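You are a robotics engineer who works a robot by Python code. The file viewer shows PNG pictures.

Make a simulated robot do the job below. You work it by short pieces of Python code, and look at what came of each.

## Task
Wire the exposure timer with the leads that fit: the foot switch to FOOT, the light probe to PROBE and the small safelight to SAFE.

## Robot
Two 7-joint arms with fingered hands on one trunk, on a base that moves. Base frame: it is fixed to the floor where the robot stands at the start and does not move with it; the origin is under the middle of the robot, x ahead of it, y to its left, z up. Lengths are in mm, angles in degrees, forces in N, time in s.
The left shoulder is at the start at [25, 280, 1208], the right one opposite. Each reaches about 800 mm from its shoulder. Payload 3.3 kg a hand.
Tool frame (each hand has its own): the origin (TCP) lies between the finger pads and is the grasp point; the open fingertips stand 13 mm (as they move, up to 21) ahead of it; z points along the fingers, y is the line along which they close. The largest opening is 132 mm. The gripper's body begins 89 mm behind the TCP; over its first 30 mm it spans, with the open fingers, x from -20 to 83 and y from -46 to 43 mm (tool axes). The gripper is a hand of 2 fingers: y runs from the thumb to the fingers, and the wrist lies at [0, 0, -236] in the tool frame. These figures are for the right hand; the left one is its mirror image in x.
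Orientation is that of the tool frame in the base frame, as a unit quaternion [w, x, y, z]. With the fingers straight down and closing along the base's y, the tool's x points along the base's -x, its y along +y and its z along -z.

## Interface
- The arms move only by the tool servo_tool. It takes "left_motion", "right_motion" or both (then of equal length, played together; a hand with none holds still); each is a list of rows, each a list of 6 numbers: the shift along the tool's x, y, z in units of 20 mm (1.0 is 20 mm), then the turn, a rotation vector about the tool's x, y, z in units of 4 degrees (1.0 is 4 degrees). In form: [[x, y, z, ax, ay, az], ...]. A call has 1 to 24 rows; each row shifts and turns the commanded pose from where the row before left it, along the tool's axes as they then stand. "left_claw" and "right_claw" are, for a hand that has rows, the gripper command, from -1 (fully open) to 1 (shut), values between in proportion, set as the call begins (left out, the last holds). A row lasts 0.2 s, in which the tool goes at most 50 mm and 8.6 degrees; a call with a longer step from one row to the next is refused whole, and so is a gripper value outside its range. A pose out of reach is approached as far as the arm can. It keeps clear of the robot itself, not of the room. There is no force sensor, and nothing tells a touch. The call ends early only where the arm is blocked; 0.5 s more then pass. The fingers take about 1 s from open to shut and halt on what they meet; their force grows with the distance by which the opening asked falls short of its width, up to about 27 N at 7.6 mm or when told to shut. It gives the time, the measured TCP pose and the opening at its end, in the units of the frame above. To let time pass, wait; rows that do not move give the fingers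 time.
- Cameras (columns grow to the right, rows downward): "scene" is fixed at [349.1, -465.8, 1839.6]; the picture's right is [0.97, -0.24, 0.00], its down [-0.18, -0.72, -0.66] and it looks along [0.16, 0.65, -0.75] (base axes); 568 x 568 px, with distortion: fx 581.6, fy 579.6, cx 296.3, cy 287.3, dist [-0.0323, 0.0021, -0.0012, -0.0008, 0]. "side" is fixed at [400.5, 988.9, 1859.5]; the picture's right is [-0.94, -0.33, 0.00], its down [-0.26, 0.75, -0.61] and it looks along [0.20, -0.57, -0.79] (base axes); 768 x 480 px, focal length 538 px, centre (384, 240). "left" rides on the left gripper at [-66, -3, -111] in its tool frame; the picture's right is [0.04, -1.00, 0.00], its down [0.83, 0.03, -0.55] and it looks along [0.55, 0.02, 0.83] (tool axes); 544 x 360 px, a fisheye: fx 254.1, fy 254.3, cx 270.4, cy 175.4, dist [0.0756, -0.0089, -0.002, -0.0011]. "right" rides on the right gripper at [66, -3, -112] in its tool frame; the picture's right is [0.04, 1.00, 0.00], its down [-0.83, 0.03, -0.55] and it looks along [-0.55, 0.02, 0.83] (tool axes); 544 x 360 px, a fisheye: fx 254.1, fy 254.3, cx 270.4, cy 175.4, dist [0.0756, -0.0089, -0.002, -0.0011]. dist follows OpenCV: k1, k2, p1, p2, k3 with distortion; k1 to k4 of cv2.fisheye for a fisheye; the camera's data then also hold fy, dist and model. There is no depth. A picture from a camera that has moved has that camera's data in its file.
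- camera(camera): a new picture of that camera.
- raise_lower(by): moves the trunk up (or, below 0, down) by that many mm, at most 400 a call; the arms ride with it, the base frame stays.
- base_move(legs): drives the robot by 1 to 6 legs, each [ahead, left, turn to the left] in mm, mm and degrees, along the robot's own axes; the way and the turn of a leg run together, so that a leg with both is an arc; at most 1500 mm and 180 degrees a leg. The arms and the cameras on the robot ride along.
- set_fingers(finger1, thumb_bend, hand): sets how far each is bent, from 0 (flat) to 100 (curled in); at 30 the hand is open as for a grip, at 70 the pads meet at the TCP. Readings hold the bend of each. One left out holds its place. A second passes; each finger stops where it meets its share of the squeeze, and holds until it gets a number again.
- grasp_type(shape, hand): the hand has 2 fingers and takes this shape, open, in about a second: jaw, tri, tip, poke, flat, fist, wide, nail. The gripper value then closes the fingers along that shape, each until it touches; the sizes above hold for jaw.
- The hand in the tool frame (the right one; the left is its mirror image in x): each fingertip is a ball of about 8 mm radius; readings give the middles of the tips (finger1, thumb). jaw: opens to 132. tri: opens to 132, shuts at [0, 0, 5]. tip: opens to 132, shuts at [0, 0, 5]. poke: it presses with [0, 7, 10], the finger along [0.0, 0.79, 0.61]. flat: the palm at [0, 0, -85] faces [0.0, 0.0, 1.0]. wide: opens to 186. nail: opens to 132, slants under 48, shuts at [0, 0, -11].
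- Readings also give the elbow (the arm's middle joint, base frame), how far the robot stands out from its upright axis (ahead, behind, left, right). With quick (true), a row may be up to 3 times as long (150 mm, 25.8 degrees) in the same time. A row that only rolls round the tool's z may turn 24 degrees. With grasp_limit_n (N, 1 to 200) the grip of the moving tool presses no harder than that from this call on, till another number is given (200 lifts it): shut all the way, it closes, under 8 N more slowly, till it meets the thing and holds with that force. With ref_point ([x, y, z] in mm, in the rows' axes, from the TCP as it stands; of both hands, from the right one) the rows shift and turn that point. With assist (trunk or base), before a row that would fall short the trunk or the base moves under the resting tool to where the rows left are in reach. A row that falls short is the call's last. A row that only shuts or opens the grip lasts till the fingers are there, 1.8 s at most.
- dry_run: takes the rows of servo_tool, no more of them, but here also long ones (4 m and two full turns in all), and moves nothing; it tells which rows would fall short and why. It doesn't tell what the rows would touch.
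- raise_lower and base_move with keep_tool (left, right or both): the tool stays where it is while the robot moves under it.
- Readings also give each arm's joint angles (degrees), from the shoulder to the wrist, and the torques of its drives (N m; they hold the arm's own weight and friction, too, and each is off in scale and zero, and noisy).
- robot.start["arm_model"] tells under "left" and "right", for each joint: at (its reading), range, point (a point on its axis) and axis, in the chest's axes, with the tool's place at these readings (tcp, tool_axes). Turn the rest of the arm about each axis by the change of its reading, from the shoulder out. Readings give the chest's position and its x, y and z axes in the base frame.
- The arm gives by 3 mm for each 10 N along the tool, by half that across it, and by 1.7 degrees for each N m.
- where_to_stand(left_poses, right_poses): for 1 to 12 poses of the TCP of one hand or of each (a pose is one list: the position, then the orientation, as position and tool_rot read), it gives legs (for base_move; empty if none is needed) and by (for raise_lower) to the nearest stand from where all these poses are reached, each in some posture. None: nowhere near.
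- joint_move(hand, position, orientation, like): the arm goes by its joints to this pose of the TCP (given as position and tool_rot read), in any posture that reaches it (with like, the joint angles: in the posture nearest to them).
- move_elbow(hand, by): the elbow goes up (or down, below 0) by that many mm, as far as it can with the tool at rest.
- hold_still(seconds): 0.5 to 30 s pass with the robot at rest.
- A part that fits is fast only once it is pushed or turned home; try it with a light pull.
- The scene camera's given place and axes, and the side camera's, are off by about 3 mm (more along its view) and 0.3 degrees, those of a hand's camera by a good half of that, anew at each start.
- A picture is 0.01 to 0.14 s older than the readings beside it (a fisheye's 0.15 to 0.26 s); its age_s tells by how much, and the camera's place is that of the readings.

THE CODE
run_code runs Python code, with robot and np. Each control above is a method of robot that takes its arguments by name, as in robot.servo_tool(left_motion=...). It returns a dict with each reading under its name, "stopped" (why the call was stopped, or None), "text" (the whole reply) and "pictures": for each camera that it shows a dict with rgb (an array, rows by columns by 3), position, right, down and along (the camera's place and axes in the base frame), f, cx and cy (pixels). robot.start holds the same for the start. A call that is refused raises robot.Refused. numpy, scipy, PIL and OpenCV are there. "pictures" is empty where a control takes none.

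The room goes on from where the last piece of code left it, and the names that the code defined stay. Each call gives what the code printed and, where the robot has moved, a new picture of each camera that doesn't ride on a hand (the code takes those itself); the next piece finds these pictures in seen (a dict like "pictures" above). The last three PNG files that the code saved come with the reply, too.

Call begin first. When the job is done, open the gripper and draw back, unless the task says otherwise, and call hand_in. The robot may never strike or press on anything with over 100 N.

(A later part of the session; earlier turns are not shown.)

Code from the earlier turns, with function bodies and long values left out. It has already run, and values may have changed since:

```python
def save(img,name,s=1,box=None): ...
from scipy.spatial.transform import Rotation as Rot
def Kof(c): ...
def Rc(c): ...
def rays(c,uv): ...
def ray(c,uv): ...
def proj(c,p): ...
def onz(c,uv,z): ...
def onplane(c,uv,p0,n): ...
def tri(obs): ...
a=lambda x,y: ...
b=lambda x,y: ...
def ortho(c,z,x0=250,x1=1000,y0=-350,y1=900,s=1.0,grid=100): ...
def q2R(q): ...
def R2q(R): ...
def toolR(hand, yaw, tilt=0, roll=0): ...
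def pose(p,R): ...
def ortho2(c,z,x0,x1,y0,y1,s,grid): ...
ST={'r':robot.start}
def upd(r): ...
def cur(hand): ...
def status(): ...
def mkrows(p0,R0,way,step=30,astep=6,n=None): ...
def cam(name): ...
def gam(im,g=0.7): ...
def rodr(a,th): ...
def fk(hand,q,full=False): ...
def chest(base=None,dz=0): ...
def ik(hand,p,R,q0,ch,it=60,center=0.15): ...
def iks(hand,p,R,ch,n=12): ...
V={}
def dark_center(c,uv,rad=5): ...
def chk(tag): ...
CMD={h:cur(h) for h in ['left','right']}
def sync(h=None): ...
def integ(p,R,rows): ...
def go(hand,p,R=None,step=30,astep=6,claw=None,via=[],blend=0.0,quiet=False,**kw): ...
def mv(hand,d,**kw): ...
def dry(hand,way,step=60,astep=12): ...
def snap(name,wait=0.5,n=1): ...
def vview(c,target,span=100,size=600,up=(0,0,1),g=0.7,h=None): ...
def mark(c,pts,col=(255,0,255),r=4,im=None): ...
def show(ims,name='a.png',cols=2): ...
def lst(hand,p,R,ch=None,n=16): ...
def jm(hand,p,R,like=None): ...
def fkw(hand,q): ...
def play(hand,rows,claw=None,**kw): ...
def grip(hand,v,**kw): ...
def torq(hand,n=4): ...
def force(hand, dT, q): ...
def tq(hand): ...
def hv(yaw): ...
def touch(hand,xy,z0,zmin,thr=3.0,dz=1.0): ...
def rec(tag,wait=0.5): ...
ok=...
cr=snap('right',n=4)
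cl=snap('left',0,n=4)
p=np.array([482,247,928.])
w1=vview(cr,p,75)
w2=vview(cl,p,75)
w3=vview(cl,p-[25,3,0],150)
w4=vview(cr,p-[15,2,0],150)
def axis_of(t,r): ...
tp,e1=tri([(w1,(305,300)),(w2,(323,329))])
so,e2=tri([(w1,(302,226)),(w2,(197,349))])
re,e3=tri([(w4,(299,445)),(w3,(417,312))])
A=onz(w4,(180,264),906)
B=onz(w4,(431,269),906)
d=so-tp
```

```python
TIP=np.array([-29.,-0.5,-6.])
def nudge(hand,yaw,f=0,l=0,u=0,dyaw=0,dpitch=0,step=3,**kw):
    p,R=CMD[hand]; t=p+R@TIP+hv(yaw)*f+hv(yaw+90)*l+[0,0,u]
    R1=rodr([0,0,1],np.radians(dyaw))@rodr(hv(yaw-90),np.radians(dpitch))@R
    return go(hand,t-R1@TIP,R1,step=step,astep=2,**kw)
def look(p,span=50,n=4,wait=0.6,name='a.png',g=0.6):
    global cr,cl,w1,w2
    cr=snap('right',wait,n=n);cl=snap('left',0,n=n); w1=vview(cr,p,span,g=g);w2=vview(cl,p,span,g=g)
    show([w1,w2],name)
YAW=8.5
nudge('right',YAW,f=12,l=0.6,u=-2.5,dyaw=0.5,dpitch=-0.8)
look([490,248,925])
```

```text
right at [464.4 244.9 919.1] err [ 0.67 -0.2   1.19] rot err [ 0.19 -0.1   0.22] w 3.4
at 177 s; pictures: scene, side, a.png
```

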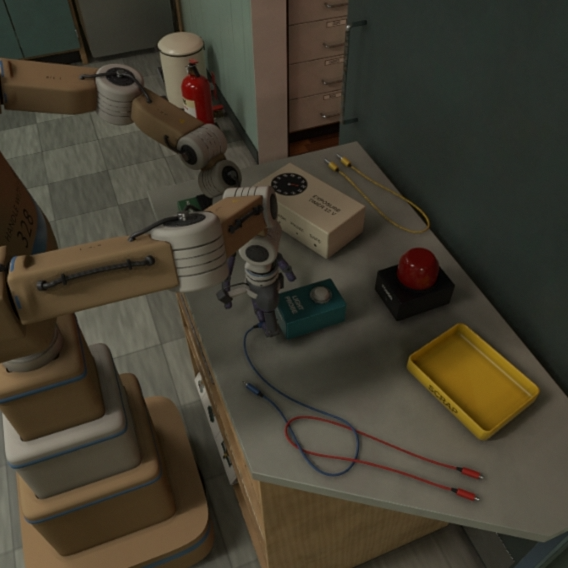

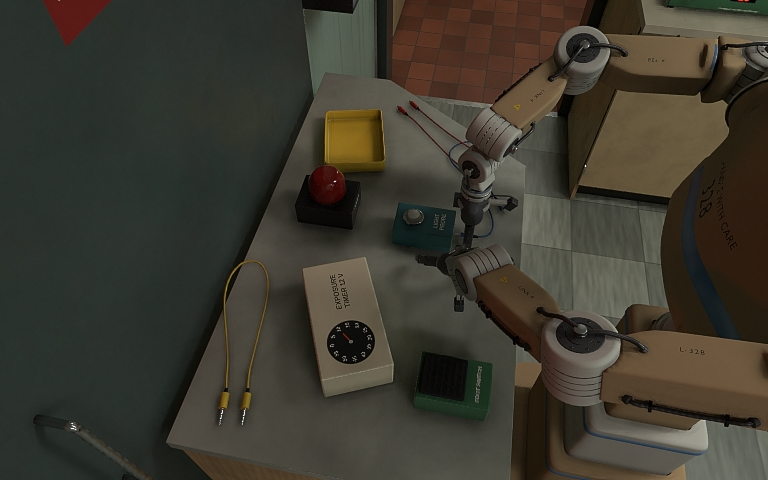

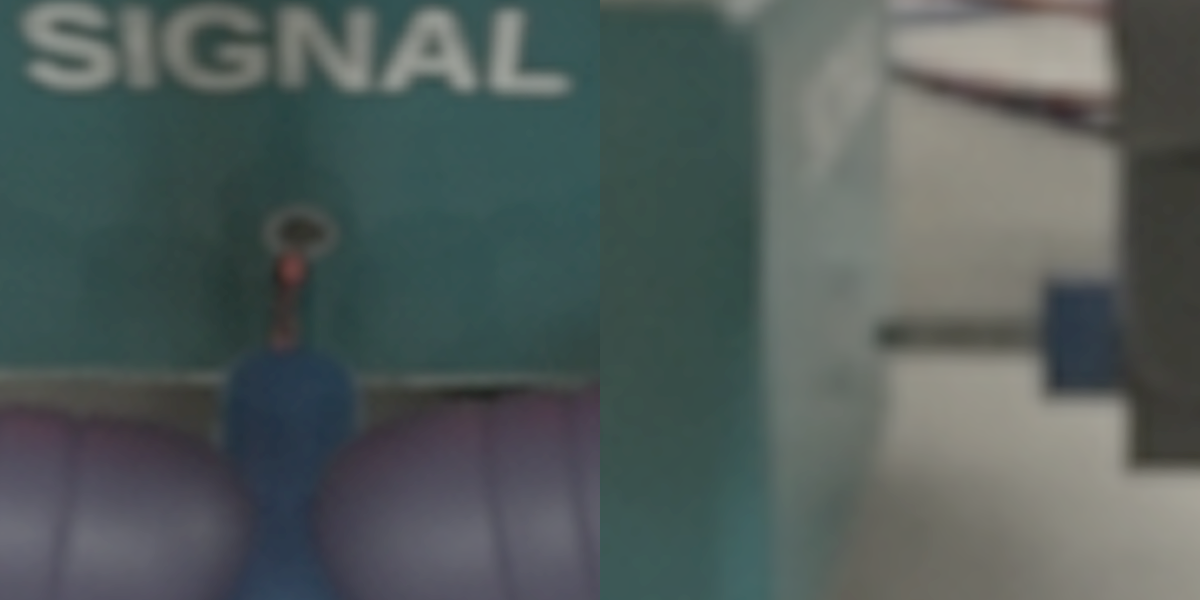

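```python
def push(hand,yaw,steps,p,T0=None,fmax=8,span=70,other=None,name='a.png',cols=4):
    other=other or ('left' if hand=='right' else 'right')
    if T0 is None: T0,q=torq(hand,2)
    A=[];B=[];tot=0
    for s in steps:
        nudge(hand,yaw,f=s,quiet=True); tot+=s
        c1=snap(hand,0.5);c2=snap(other,0); T,q=tq(hand); f=force(hand,T-T0,q); ff=np.array([f@hv(yaw),f@hv(yaw+90),f[2]])
        print('adv %.1f'%tot,'F(f,l,u)',ff,'pos',cur(hand)[0],'w',ST['r'][hand+'_width'])
        A.append(vview(c1,p,span,400,h=300,g=.6)['rgb']);B.append(vview(c2,p,span,400,h=300,g=.6)['rgb'])
        if np.linalg.norm(ff)>fmax: break
    show([np.vstack([a,b]) for a,b in zip(A,B)][-8:],name,cols)
    return T0
nudge('right',YAW,l=-0.5)
T0=push('right',YAW,[2,1.5,1.5,2],[488,248,925],fmax=5)
```

```text
right at [465.  244.8 918.4] err [1.19 0.19 0.49] rot err [ 0.19 -0.1   0.22] w 3.4
adv 2.0 F(f,l,u) [-0.01 -0.03 -0.11] pos [466.7 243.4 919.5] w 3.4
adv 3.5 F(f,l,u) [-0.12  0.1  -0.13] pos [468.2 245.4 919.7] w 3.4
adv 5.0 F(f,l,u) [-0.19 -0.62  0.21] pos [469.3 246.  919.6] w 3.4
adv 7.0 F(f,l,u) [-2.41 -0.41  1.01] pos [470.4 246.5 918.3] w 3.4
at 182 s; pictures: scene, side, a.png
```

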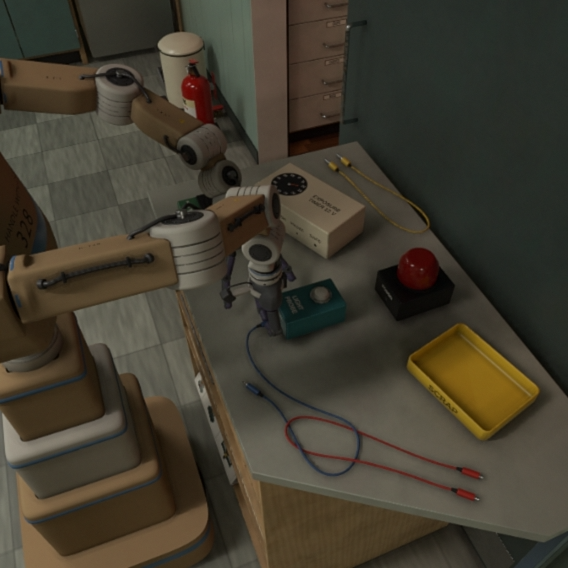

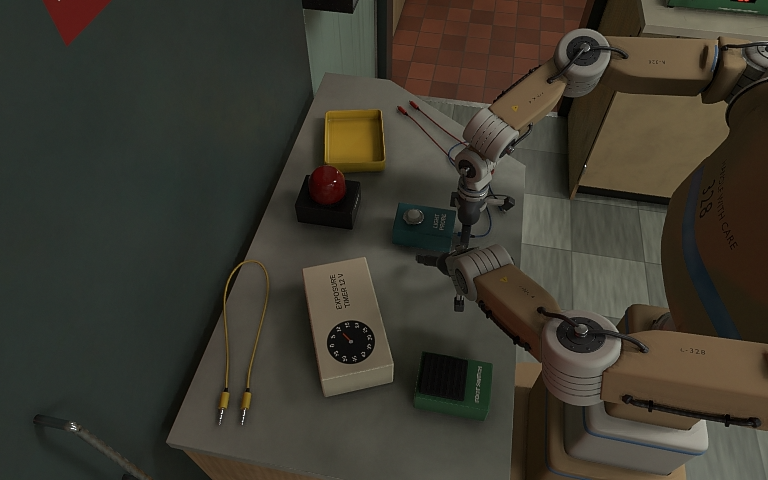

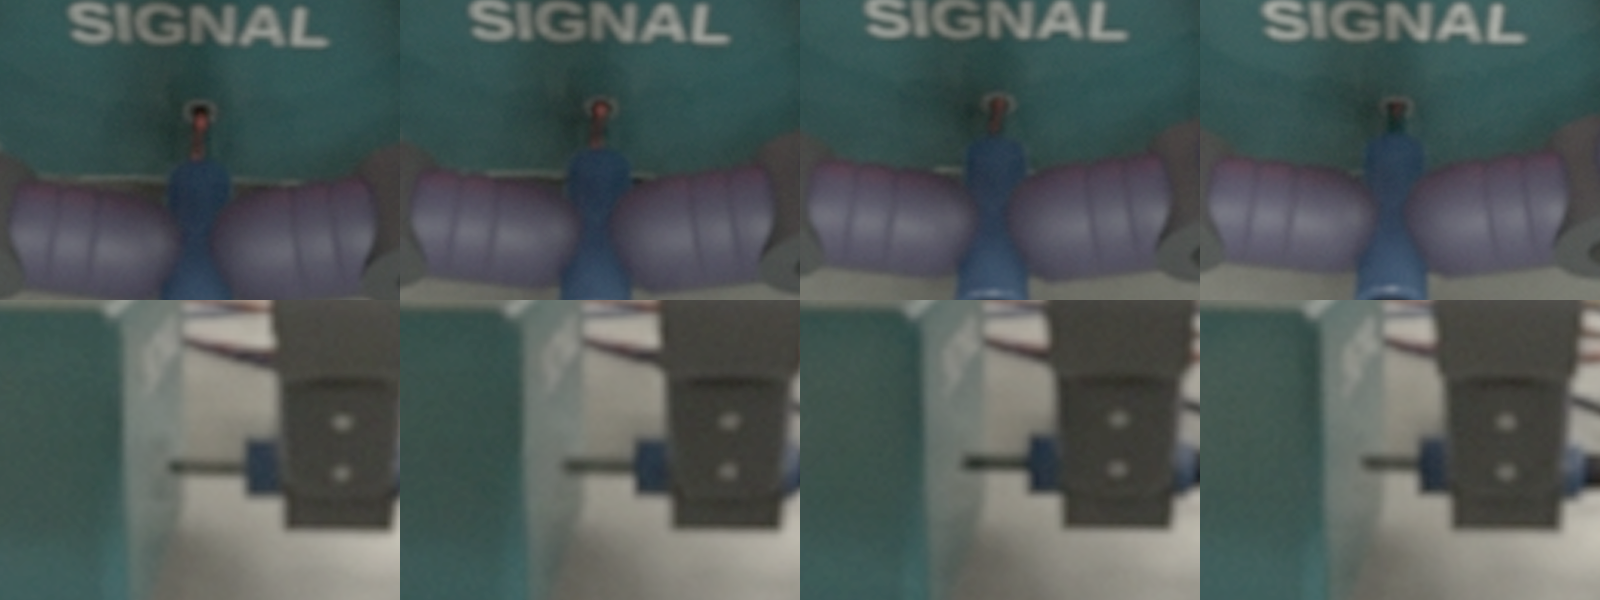

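```python
T0=push('right',YAW,[2,2,2,2],[488,248,925],T0=T0,fmax=10)
```

```text
adv 2.0 F(f,l,u) [-3.25 -0.78  0.97] pos [472.5 246.1 918. ] w 3.6
adv 4.0 F(f,l,u) [-2.67 -0.55  0.55] pos [474.4 245.8 918.1] w 3.7
adv 6.0 F(f,l,u) [-5.44 -0.24  0.93] pos [475.8 246.2 917.6] w 3.7
adv 8.0 F(f,l,u) [-6.88 -0.87  0.8 ] pos [476.6 246.7 920. ] w 3.7
at 186 s; pictures: scene, side, a.png
```

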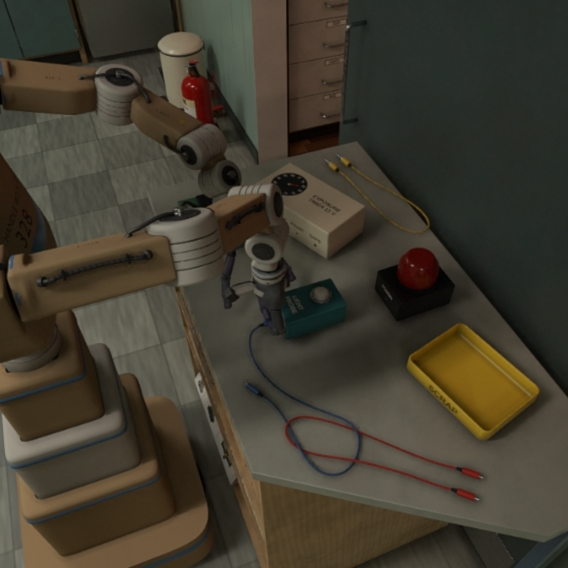

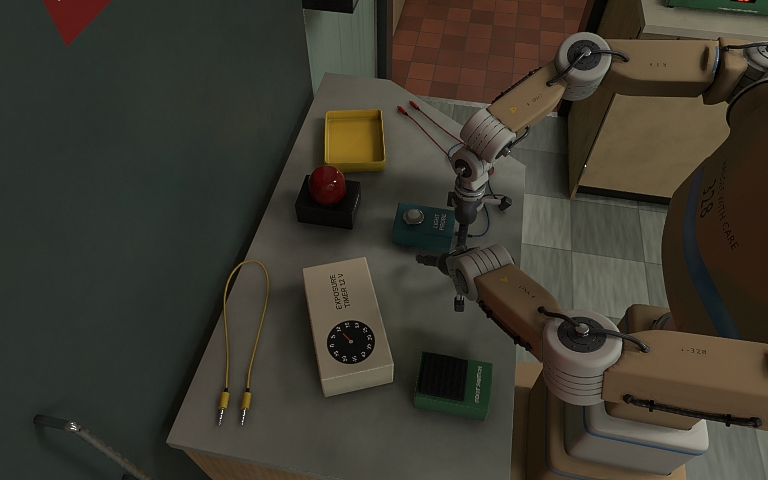

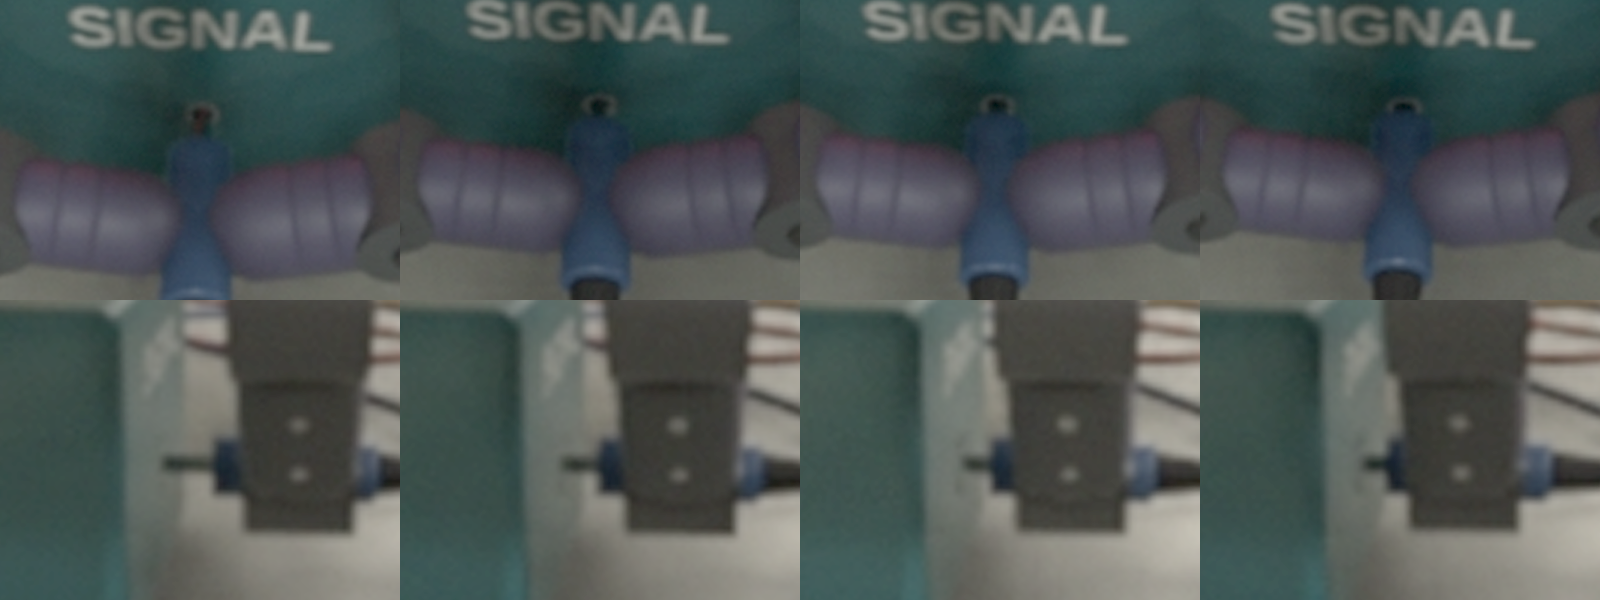

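```python
T0=push('right',YAW,[1.5,1.5,1.5,1.5],[488,248,925],T0=T0,fmax=14)
```

```text
adv 1.5 F(f,l,u) [-8.64  0.05  0.38] pos [477.  247.2 918.8] w 3.8
adv 3.0 F(f,l,u) [-7.72 -0.6   1.94] pos [478.5 246.6 918.8] w 3.9
adv 4.5 F(f,l,u) [-7.93 -0.7   1.07] pos [481.5 247.6 918.9] w 3.9
adv 6.0 F(f,l,u) [-10.88   0.24   2.12] pos [481.7 247.6 918.7] w 4.1
at 190 s; pictures: scene, side, a.png
```

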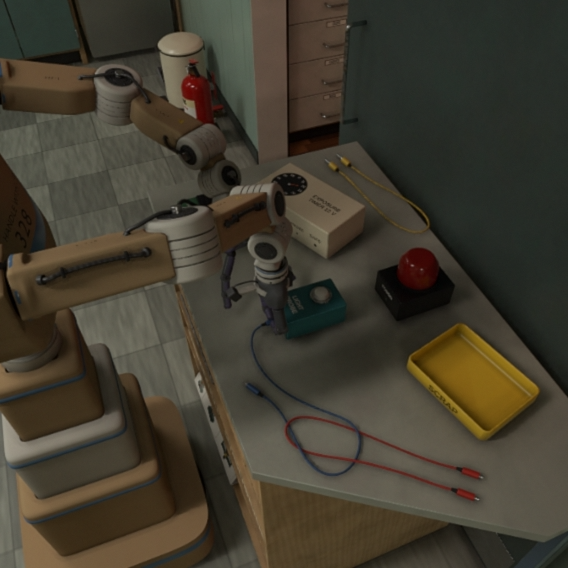

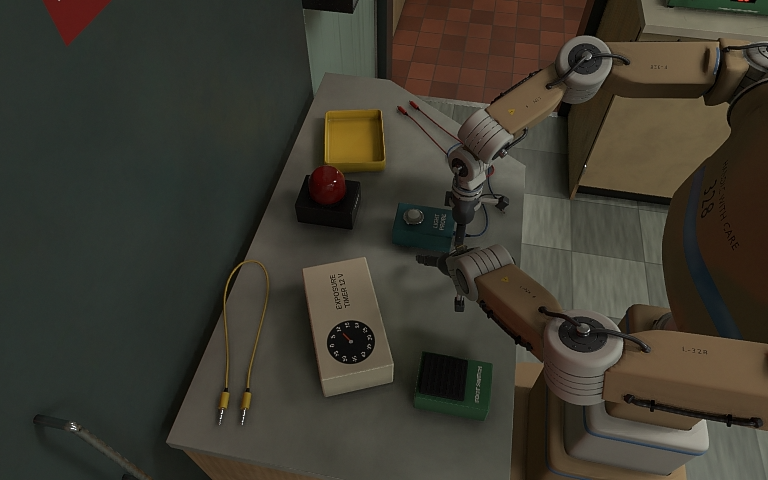

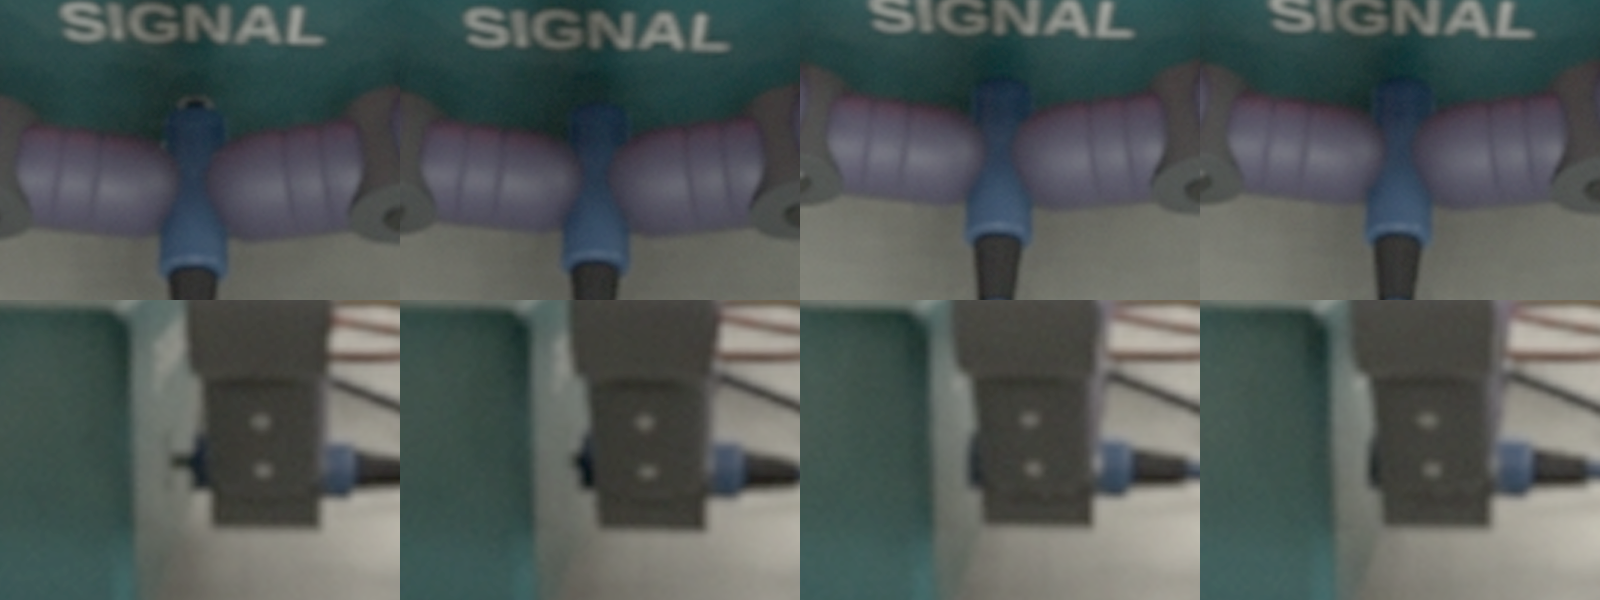

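```python
T0=push('right',YAW,[1.3,-3,-2,-1,-1,-0.7,-0.7],[488,248,925],T0=T0,fmax=18)
```

```text
adv 1.3 F(f,l,u) [-11.8   -0.82   0.9 ] pos [481.9 247.8 918.9] w 4.1
adv -1.7 F(f,l,u) [-7.43 -0.47  0.43] pos [481.8 247.7 919.1] w 4.2
adv -3.7 F(f,l,u) [-2.49 -0.17  1.59] pos [481.5 247.6 919.1] w 4.0
adv -4.7 F(f,l,u) [-1.18  0.24  1.6 ] pos [481.4 247.6 919.1] w 4.0
adv -5.7 F(f,l,u) [ 2.17 -0.5   2.05] pos [481.1 247.5 919.1] w 4.0
adv -6.4 F(f,l,u) [4.93 0.12 1.37] pos [481.6 247.3 919.3] w 4.1
adv -7.1 F(f,l,u) [4.77 0.78 1.69] pos [481.5 247.2 919.4] w 4.1
at 196 s; pictures: scene, side, a.png
```

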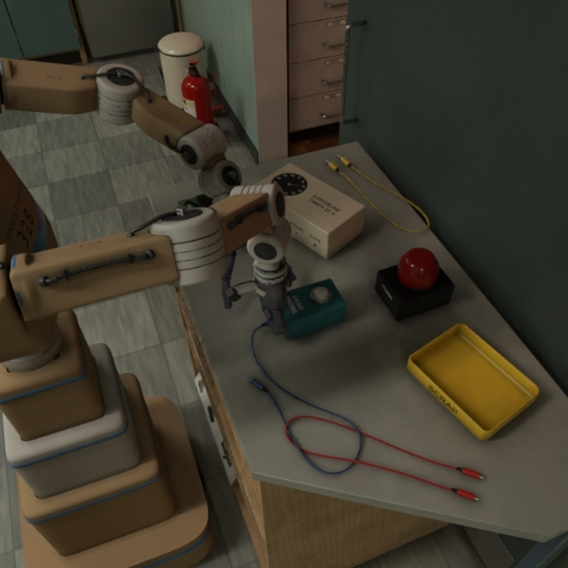

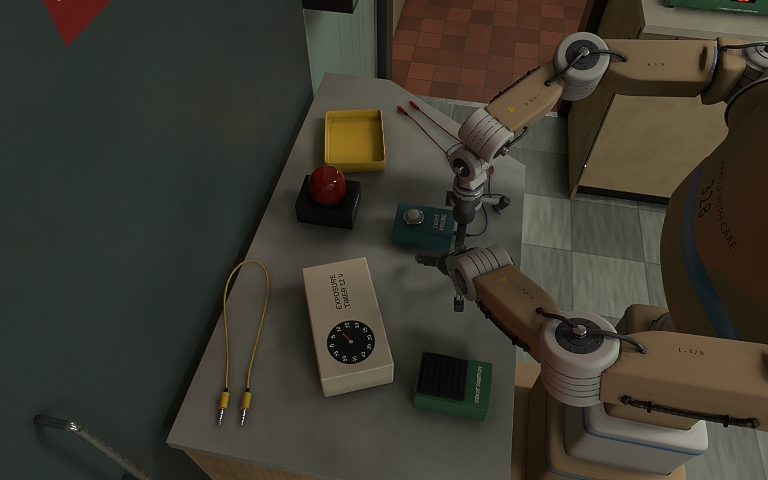

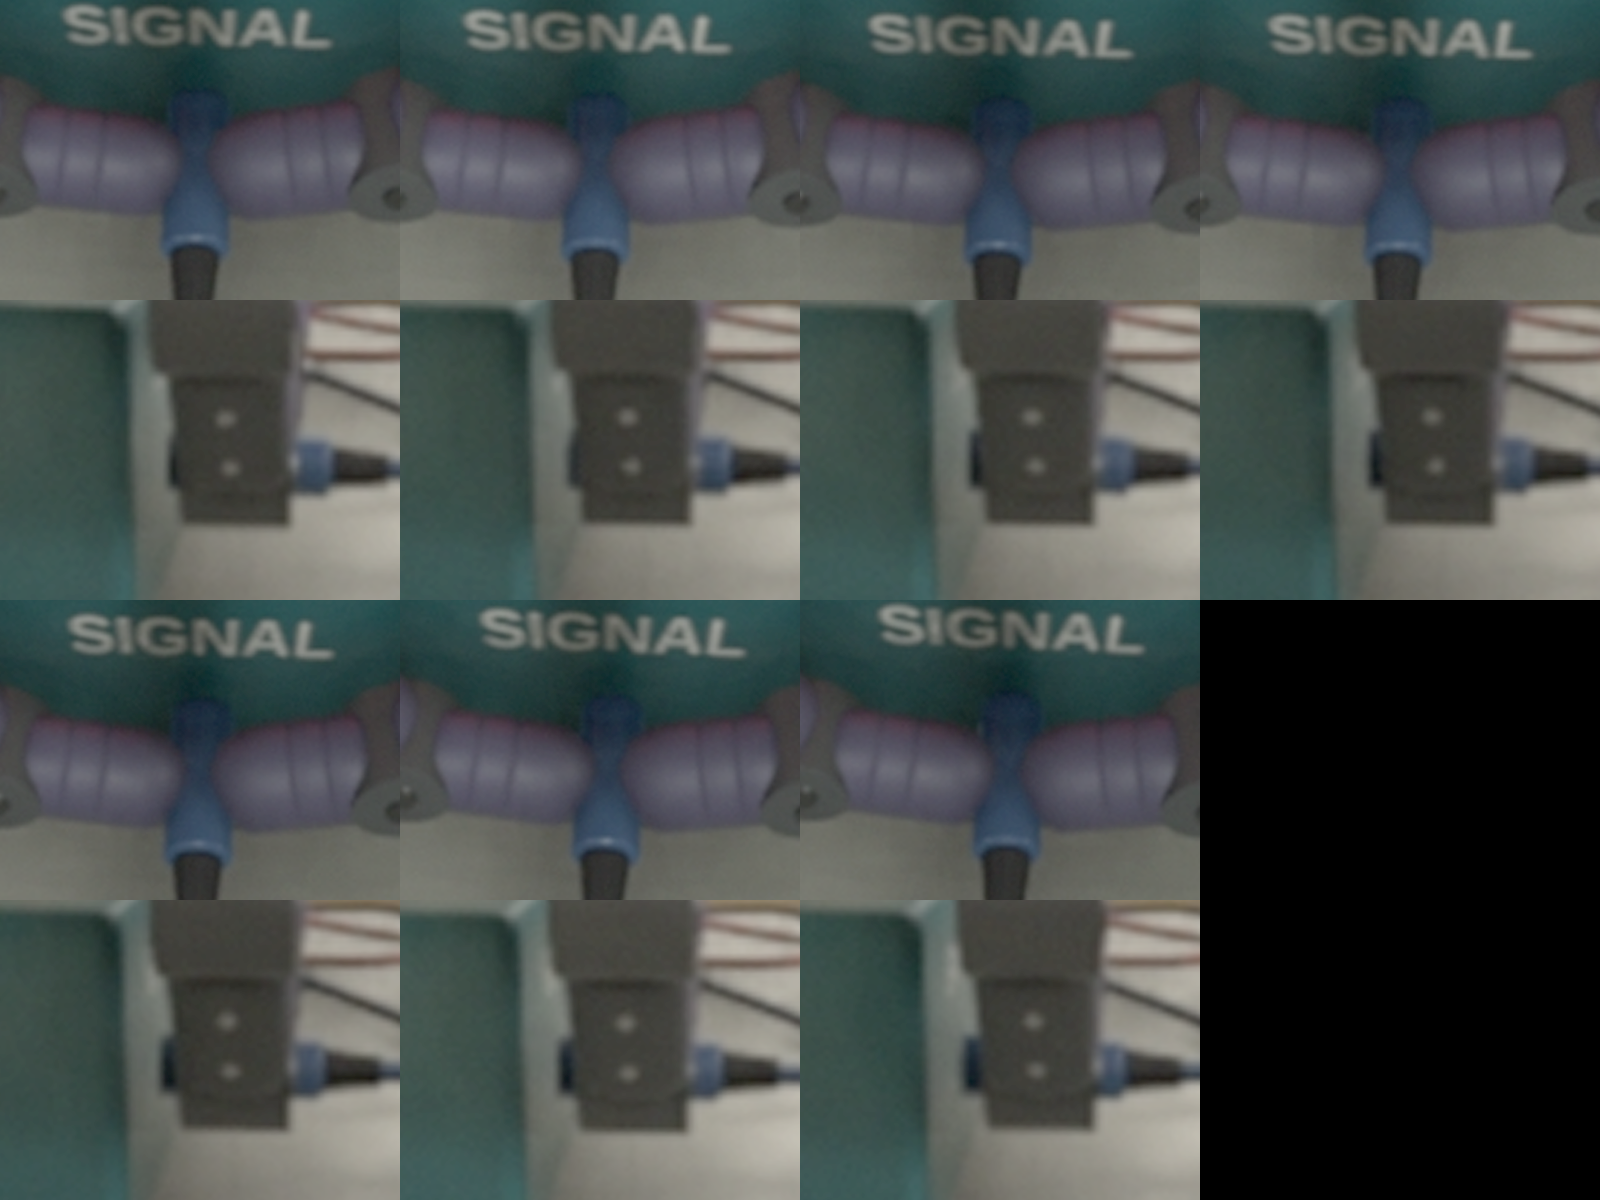

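```python
T0=push('right',YAW,[3,3,-3.8],[488,248,925],T0=T0,fmax=18,name='b.png')
grip('right',0.55,grasp_limit_n=200)
nudge('right',YAW,f=-6,u=4,step=3)
mv('right',[-10,-1,50],step=12)
look([478,247,925],90)
```

```text
adv 3.0 F(f,l,u) [-2.36  0.97  1.44] pos [481.8 247.2 919.1] w 4.1
adv 6.0 F(f,l,u) [-8.48  0.76  2.4 ] pos [481.1 247.  917.3] w 4.2
adv 2.2 F(f,l,u) [-1.01  0.41  0.94] pos [480.9 247.  917.5] w 4.2
right claw 0.55 w 29.6 [66.0, 50.0] [[0.0, 23.8, -11.0], [0.3, -22.9, -11.3]]
right at [473.8 245.3 921.9] err [ 0.01 -0.8  -0.01] rot err [ 0.19 -0.1   0.1 ] w 29.6
right at [464.6 245.4 971.6] err [ 0.81  0.3  -0.31] rot err [ 0.2  -0.21  0.1 ] w 29.6
at 205 s; pictures: scene, side, b.png, a.png
```

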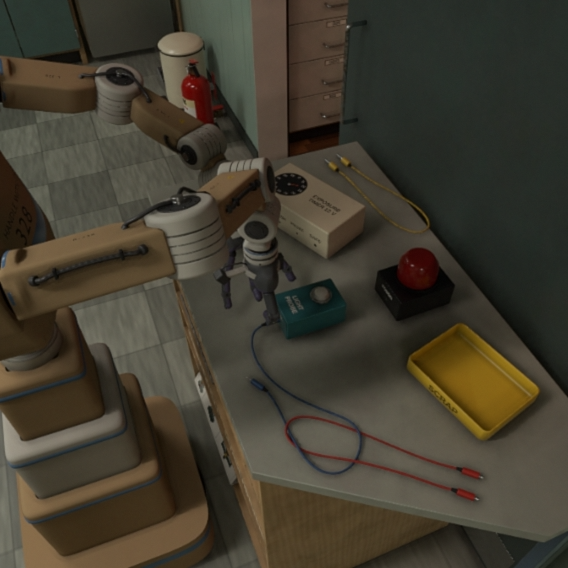

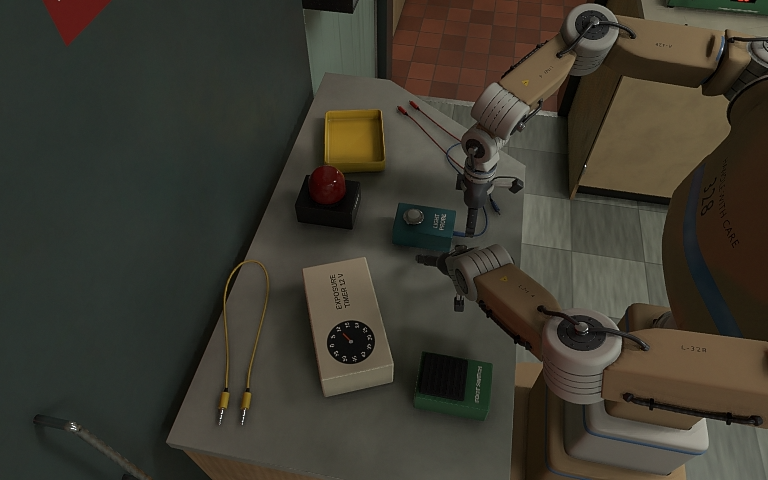

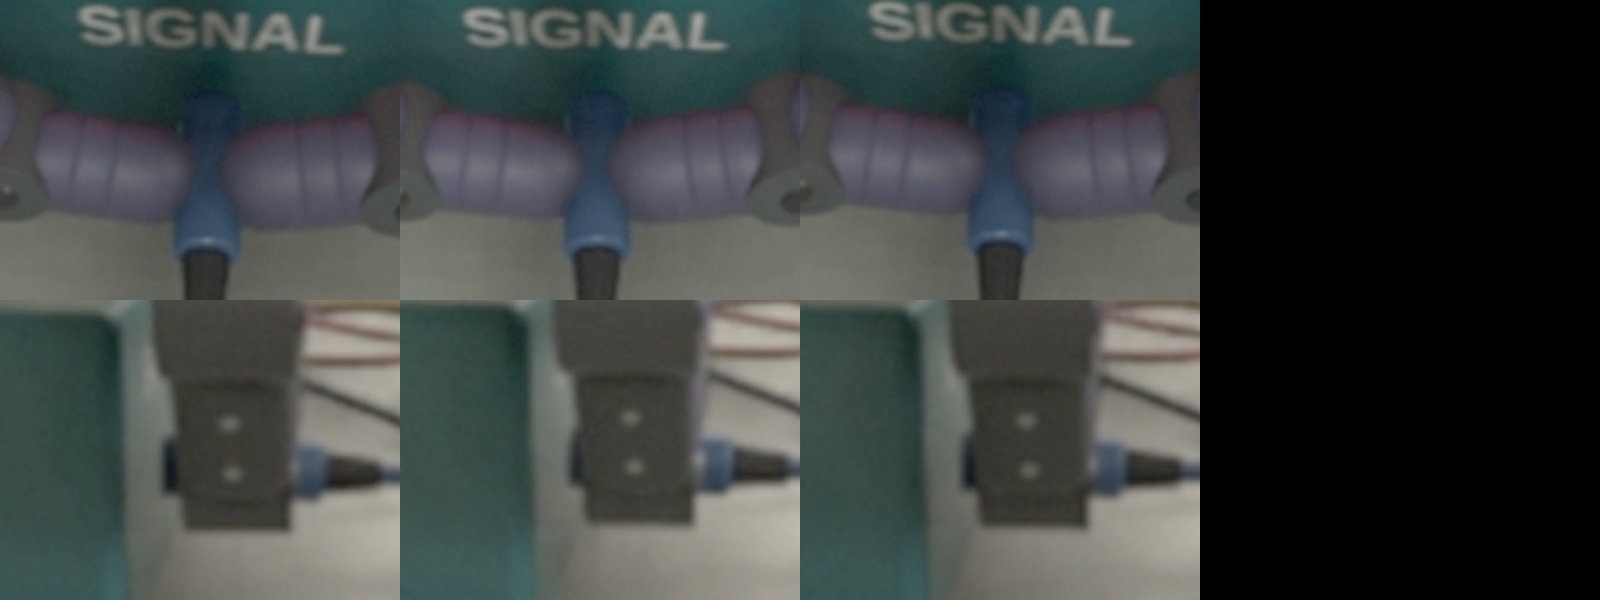

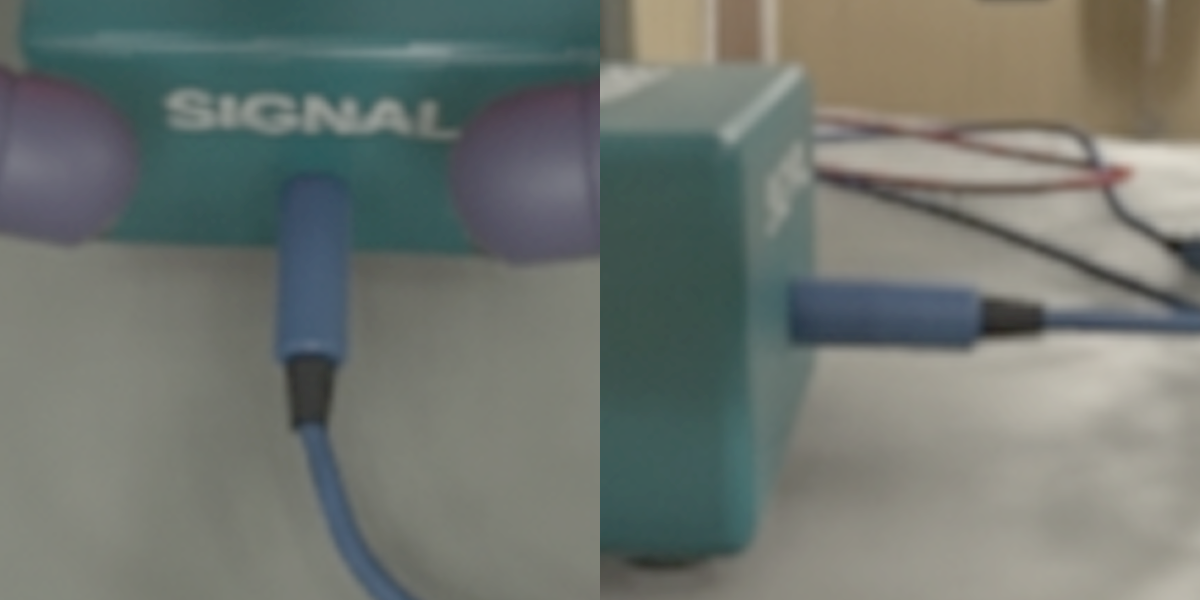

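```python
go('left',[430,370,1000],toolR('left',-73,40),step=25)
go('right',[440,180,990],toolR('right',70,0),step=25,astep=7)
go('right',[428,115,950],toolR('right',122,0),step=25,astep=7)
cr=snap('right',n=2); V['b1a']=cr
save(ortho2(cr,905,340,540,20,260,4,50),'a.png')
```

```text
left at [430.2 370.9 999.4] err [ 0.2  0.9 -0.6] rot err [-0.08  0.35 -0.09] w 130.7
right at [439.5 178.9 990.6] err [-0.5 -1.1  0.6] rot err [ 0.16 -0.03  0.21] w 29.6
right at [428.6 113.3 950.9] err [ 0.6 -1.7  0.9] rot err [0.16 0.04 0.36] w 29.6
at 212 s; pictures: scene, side, a.png
```

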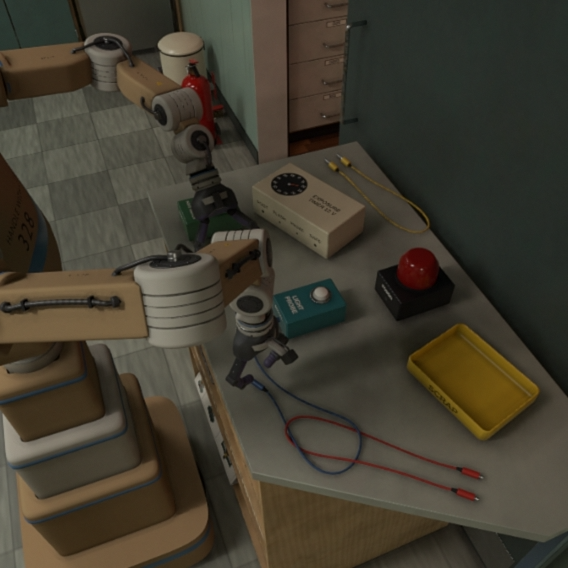

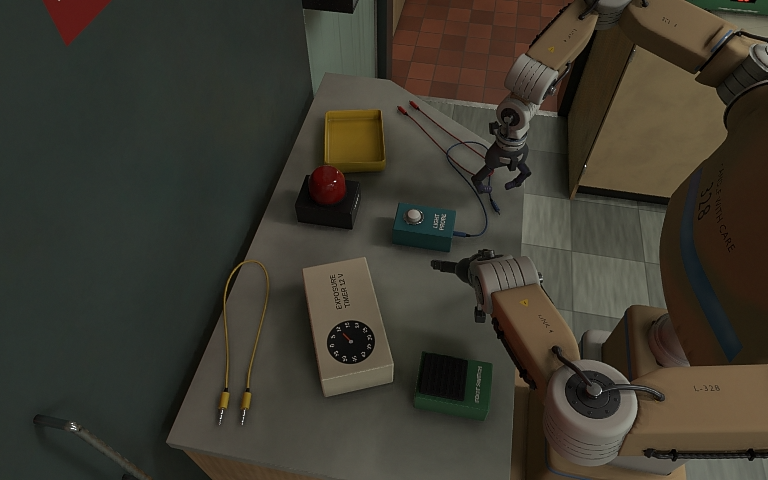

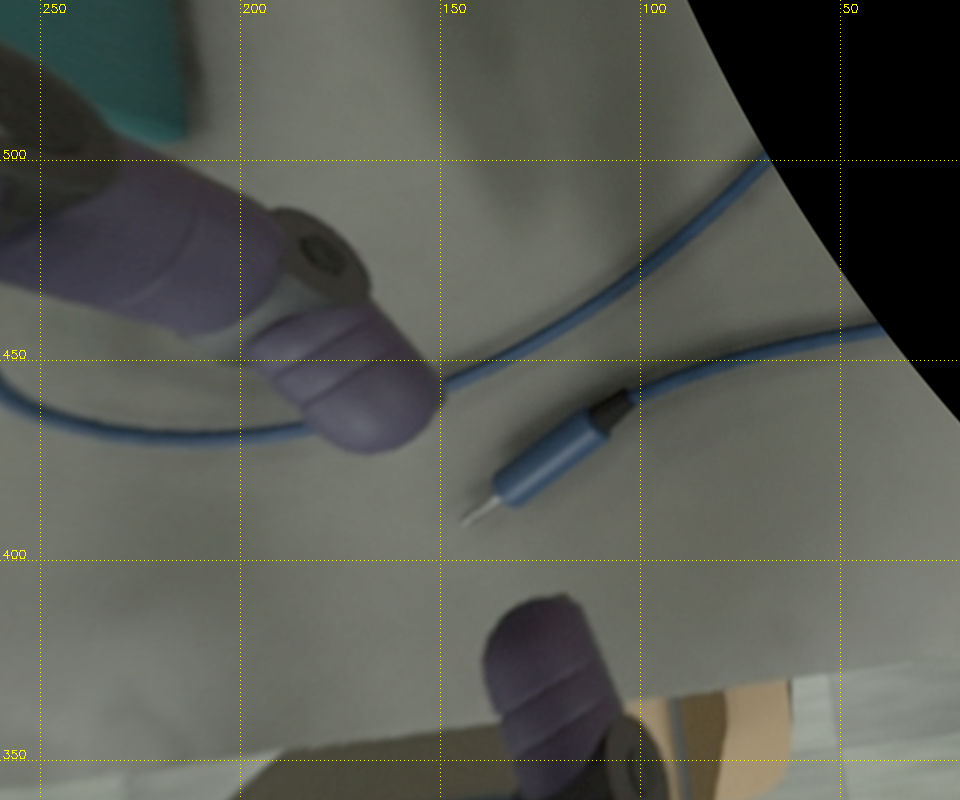

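```python
yaw=127; G=np.array([408.5,145,0])-hv(yaw)*29
upd(robot.grasp_type(shape='jaw',hand='right')); grip('right',0.72)
go('right',G+[0,0,935],toolR('right',yaw,0),step=12)
cr=snap('right'); w0=vview(cr,G+[0,0,905],100)
go('right',G+[0,0,915.8],step=6)
cr=snap('right'); w1=vview(cr,G+[0,0,905],100)
grip('right',0.85)
mv('right',hv(yaw+90)*20,step=5)
grip('right',0.68)
mv('right',[0,0,30],step=15)
upd(robot.grasp_type(shape='nail',hand='right')); grip('right',0.68)
G=G+hv(yaw+90)*20
go('right',G+[0,0,915],step=10)
cr=snap('right',n=2); w2=vview(cr,G+[0,0,905],100)
show([w0,w1,w2],cols=3)
```

```text
right claw 0.72 w 17.8 [66.0, 64.0] [[-1.0, 14.4, 4.0], [-0.8, -17.0, 4.3]]
right at [426.2 122.2 937.3] err [0.25 0.36 2.3 ] rot err [-0.1  -0.21  0.02] w 18.4
right at [425.4 122.  916.6] err [-0.55  0.16  0.8 ] rot err [-0.1  -0.21 -0.08] w 18.4
right claw 0.85 w 10.2 [71.0, 67.0] [[0.0, 6.1, 1.9], [0.2, -10.0, 2.6]]
right at [410.1 109.7 916.1] err [ 0.12 -0.1   0.3 ] rot err [-0.05 -0.36 -0.08] w 9.6
right claw 0.68 w 22.8 [64.0, 63.0] [[0.4, 18.4, 5.0], [0.3, -18.6, 3.7]]
right at [409.7 109.5 946.3] err [-0.28 -0.3   0.5 ] rot err [-0.05 -0.36 -0.08] w 22.9
right claw 0.68 w 18.6 [73.0, 54.0] [[-0.2, 13.2, -13.4], [0.2, -17.6, -13.0]]
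right at [411.1 109.4 915.8] err [ 1.12 -0.4   0.8 ] rot err [-0.05 -0.1  -0.08] w 21.9
at 228 s; pictures: scene, side, a.png
```

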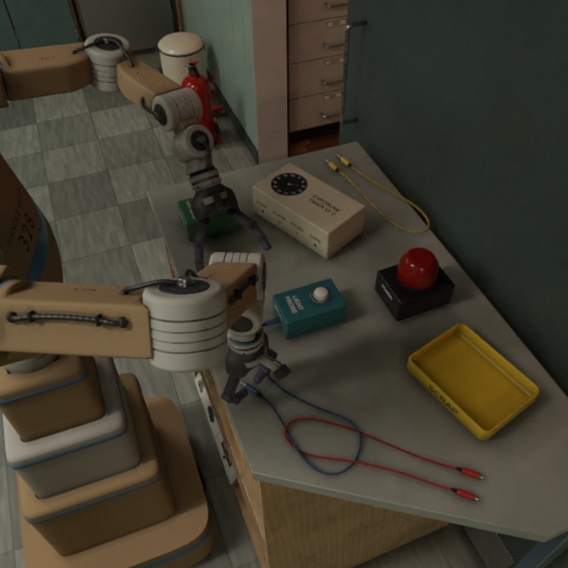

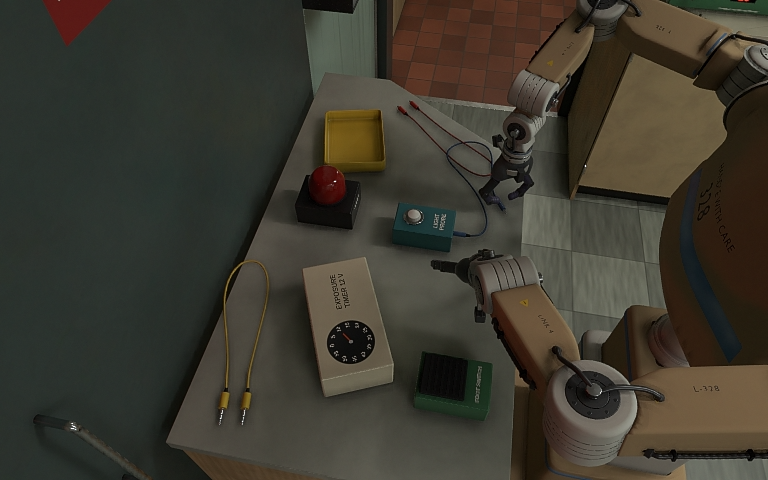

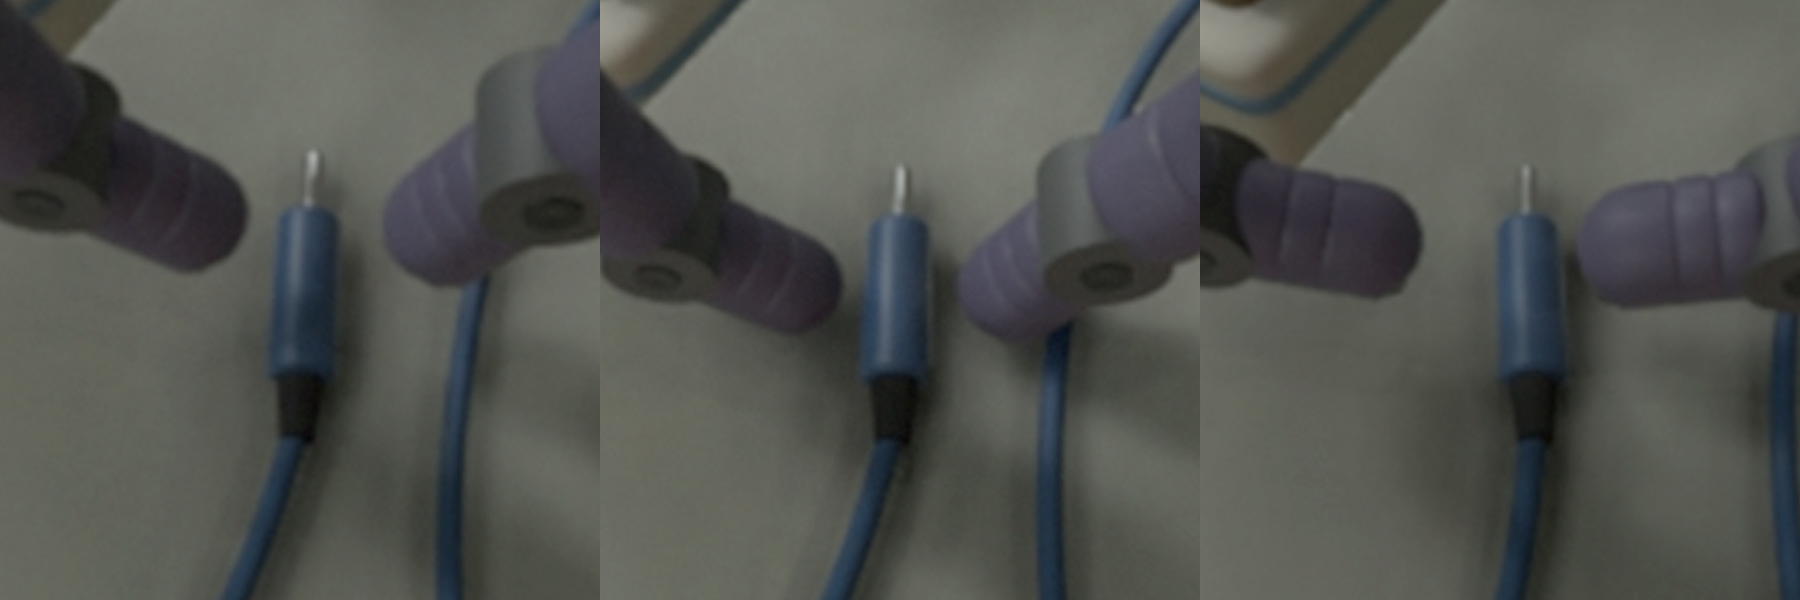

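```python
allc={'left':[],'right':[]}
for k,v in V.items():
    for c in (v if isinstance(v,tuple) else (v,)):
        if 'tool' in c:
            p,R=c['tool']; o=R.T@(c['position']-p); allc['right' if o[0]>0 else 'left'].append((o,R.T@Rc(c)))
HE={}
for h in allc:
    HE[h]=(np.mean([a[0] for a in allc[h]],0),Rot.from_matrix([a[1] for a in allc[h]]).mean().as_matrix()); print(h,len(allc[h]),HE[h][0],np.round(HE[h][1].T,4).tolist())
HE['right']=(np.array([66,-3,-112.]),HE['right'][1]);HE['left']=(np.array([-66,-3,-111.]),HE['left'][1])
def recam(c,hand,pose_=None):
    p,R=pose_ or c['cmd']; c=dict(c); c['position']=p+R@HE[hand][0]; M=R@HE[hand][1]; c['right'],c['down'],c['along']=M.T; return c
_snap0=snap
def snap(name,wait=0.5,n=1):
    c=_snap0(name,wait,n)
    if name in HE and np.linalg.norm(c['cmd'][0]-c['tool'][0])<12: c=recam(c,name)
    return c
cr=snap('right',n=3); w1=vview(cr,G+[0,0,905],100)
p,R=CMD['right']
im=mark(w1,[p+R@np.array(t) for t in ST['r']['right_fingertips']],r=48)
im=mark(w1,[[p[0],p[1],905]],col=(0,255,0),im=im)
save(im,'a.png',1.5);print(ST['r']['right_fingertips'])
```

```text
left 5 [ -66.43   -3.87 -109.18] [[0.0426, -0.9991, 0.0023], [0.8319, 0.0342, -0.5538], [0.5533, 0.0255, 0.8326]]
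right 14 [  64.86   -2.13 -112.26] [[0.0414, 0.9991, -0.0002], [-0.833, 0.0344, -0.5522], [-0.5517, 0.023, 0.8337]]
[[-0.2, 19.2, -11.2], [0.6, -19.3, -12.6]]
at 229 s; pictures: scene, side, a.png
```

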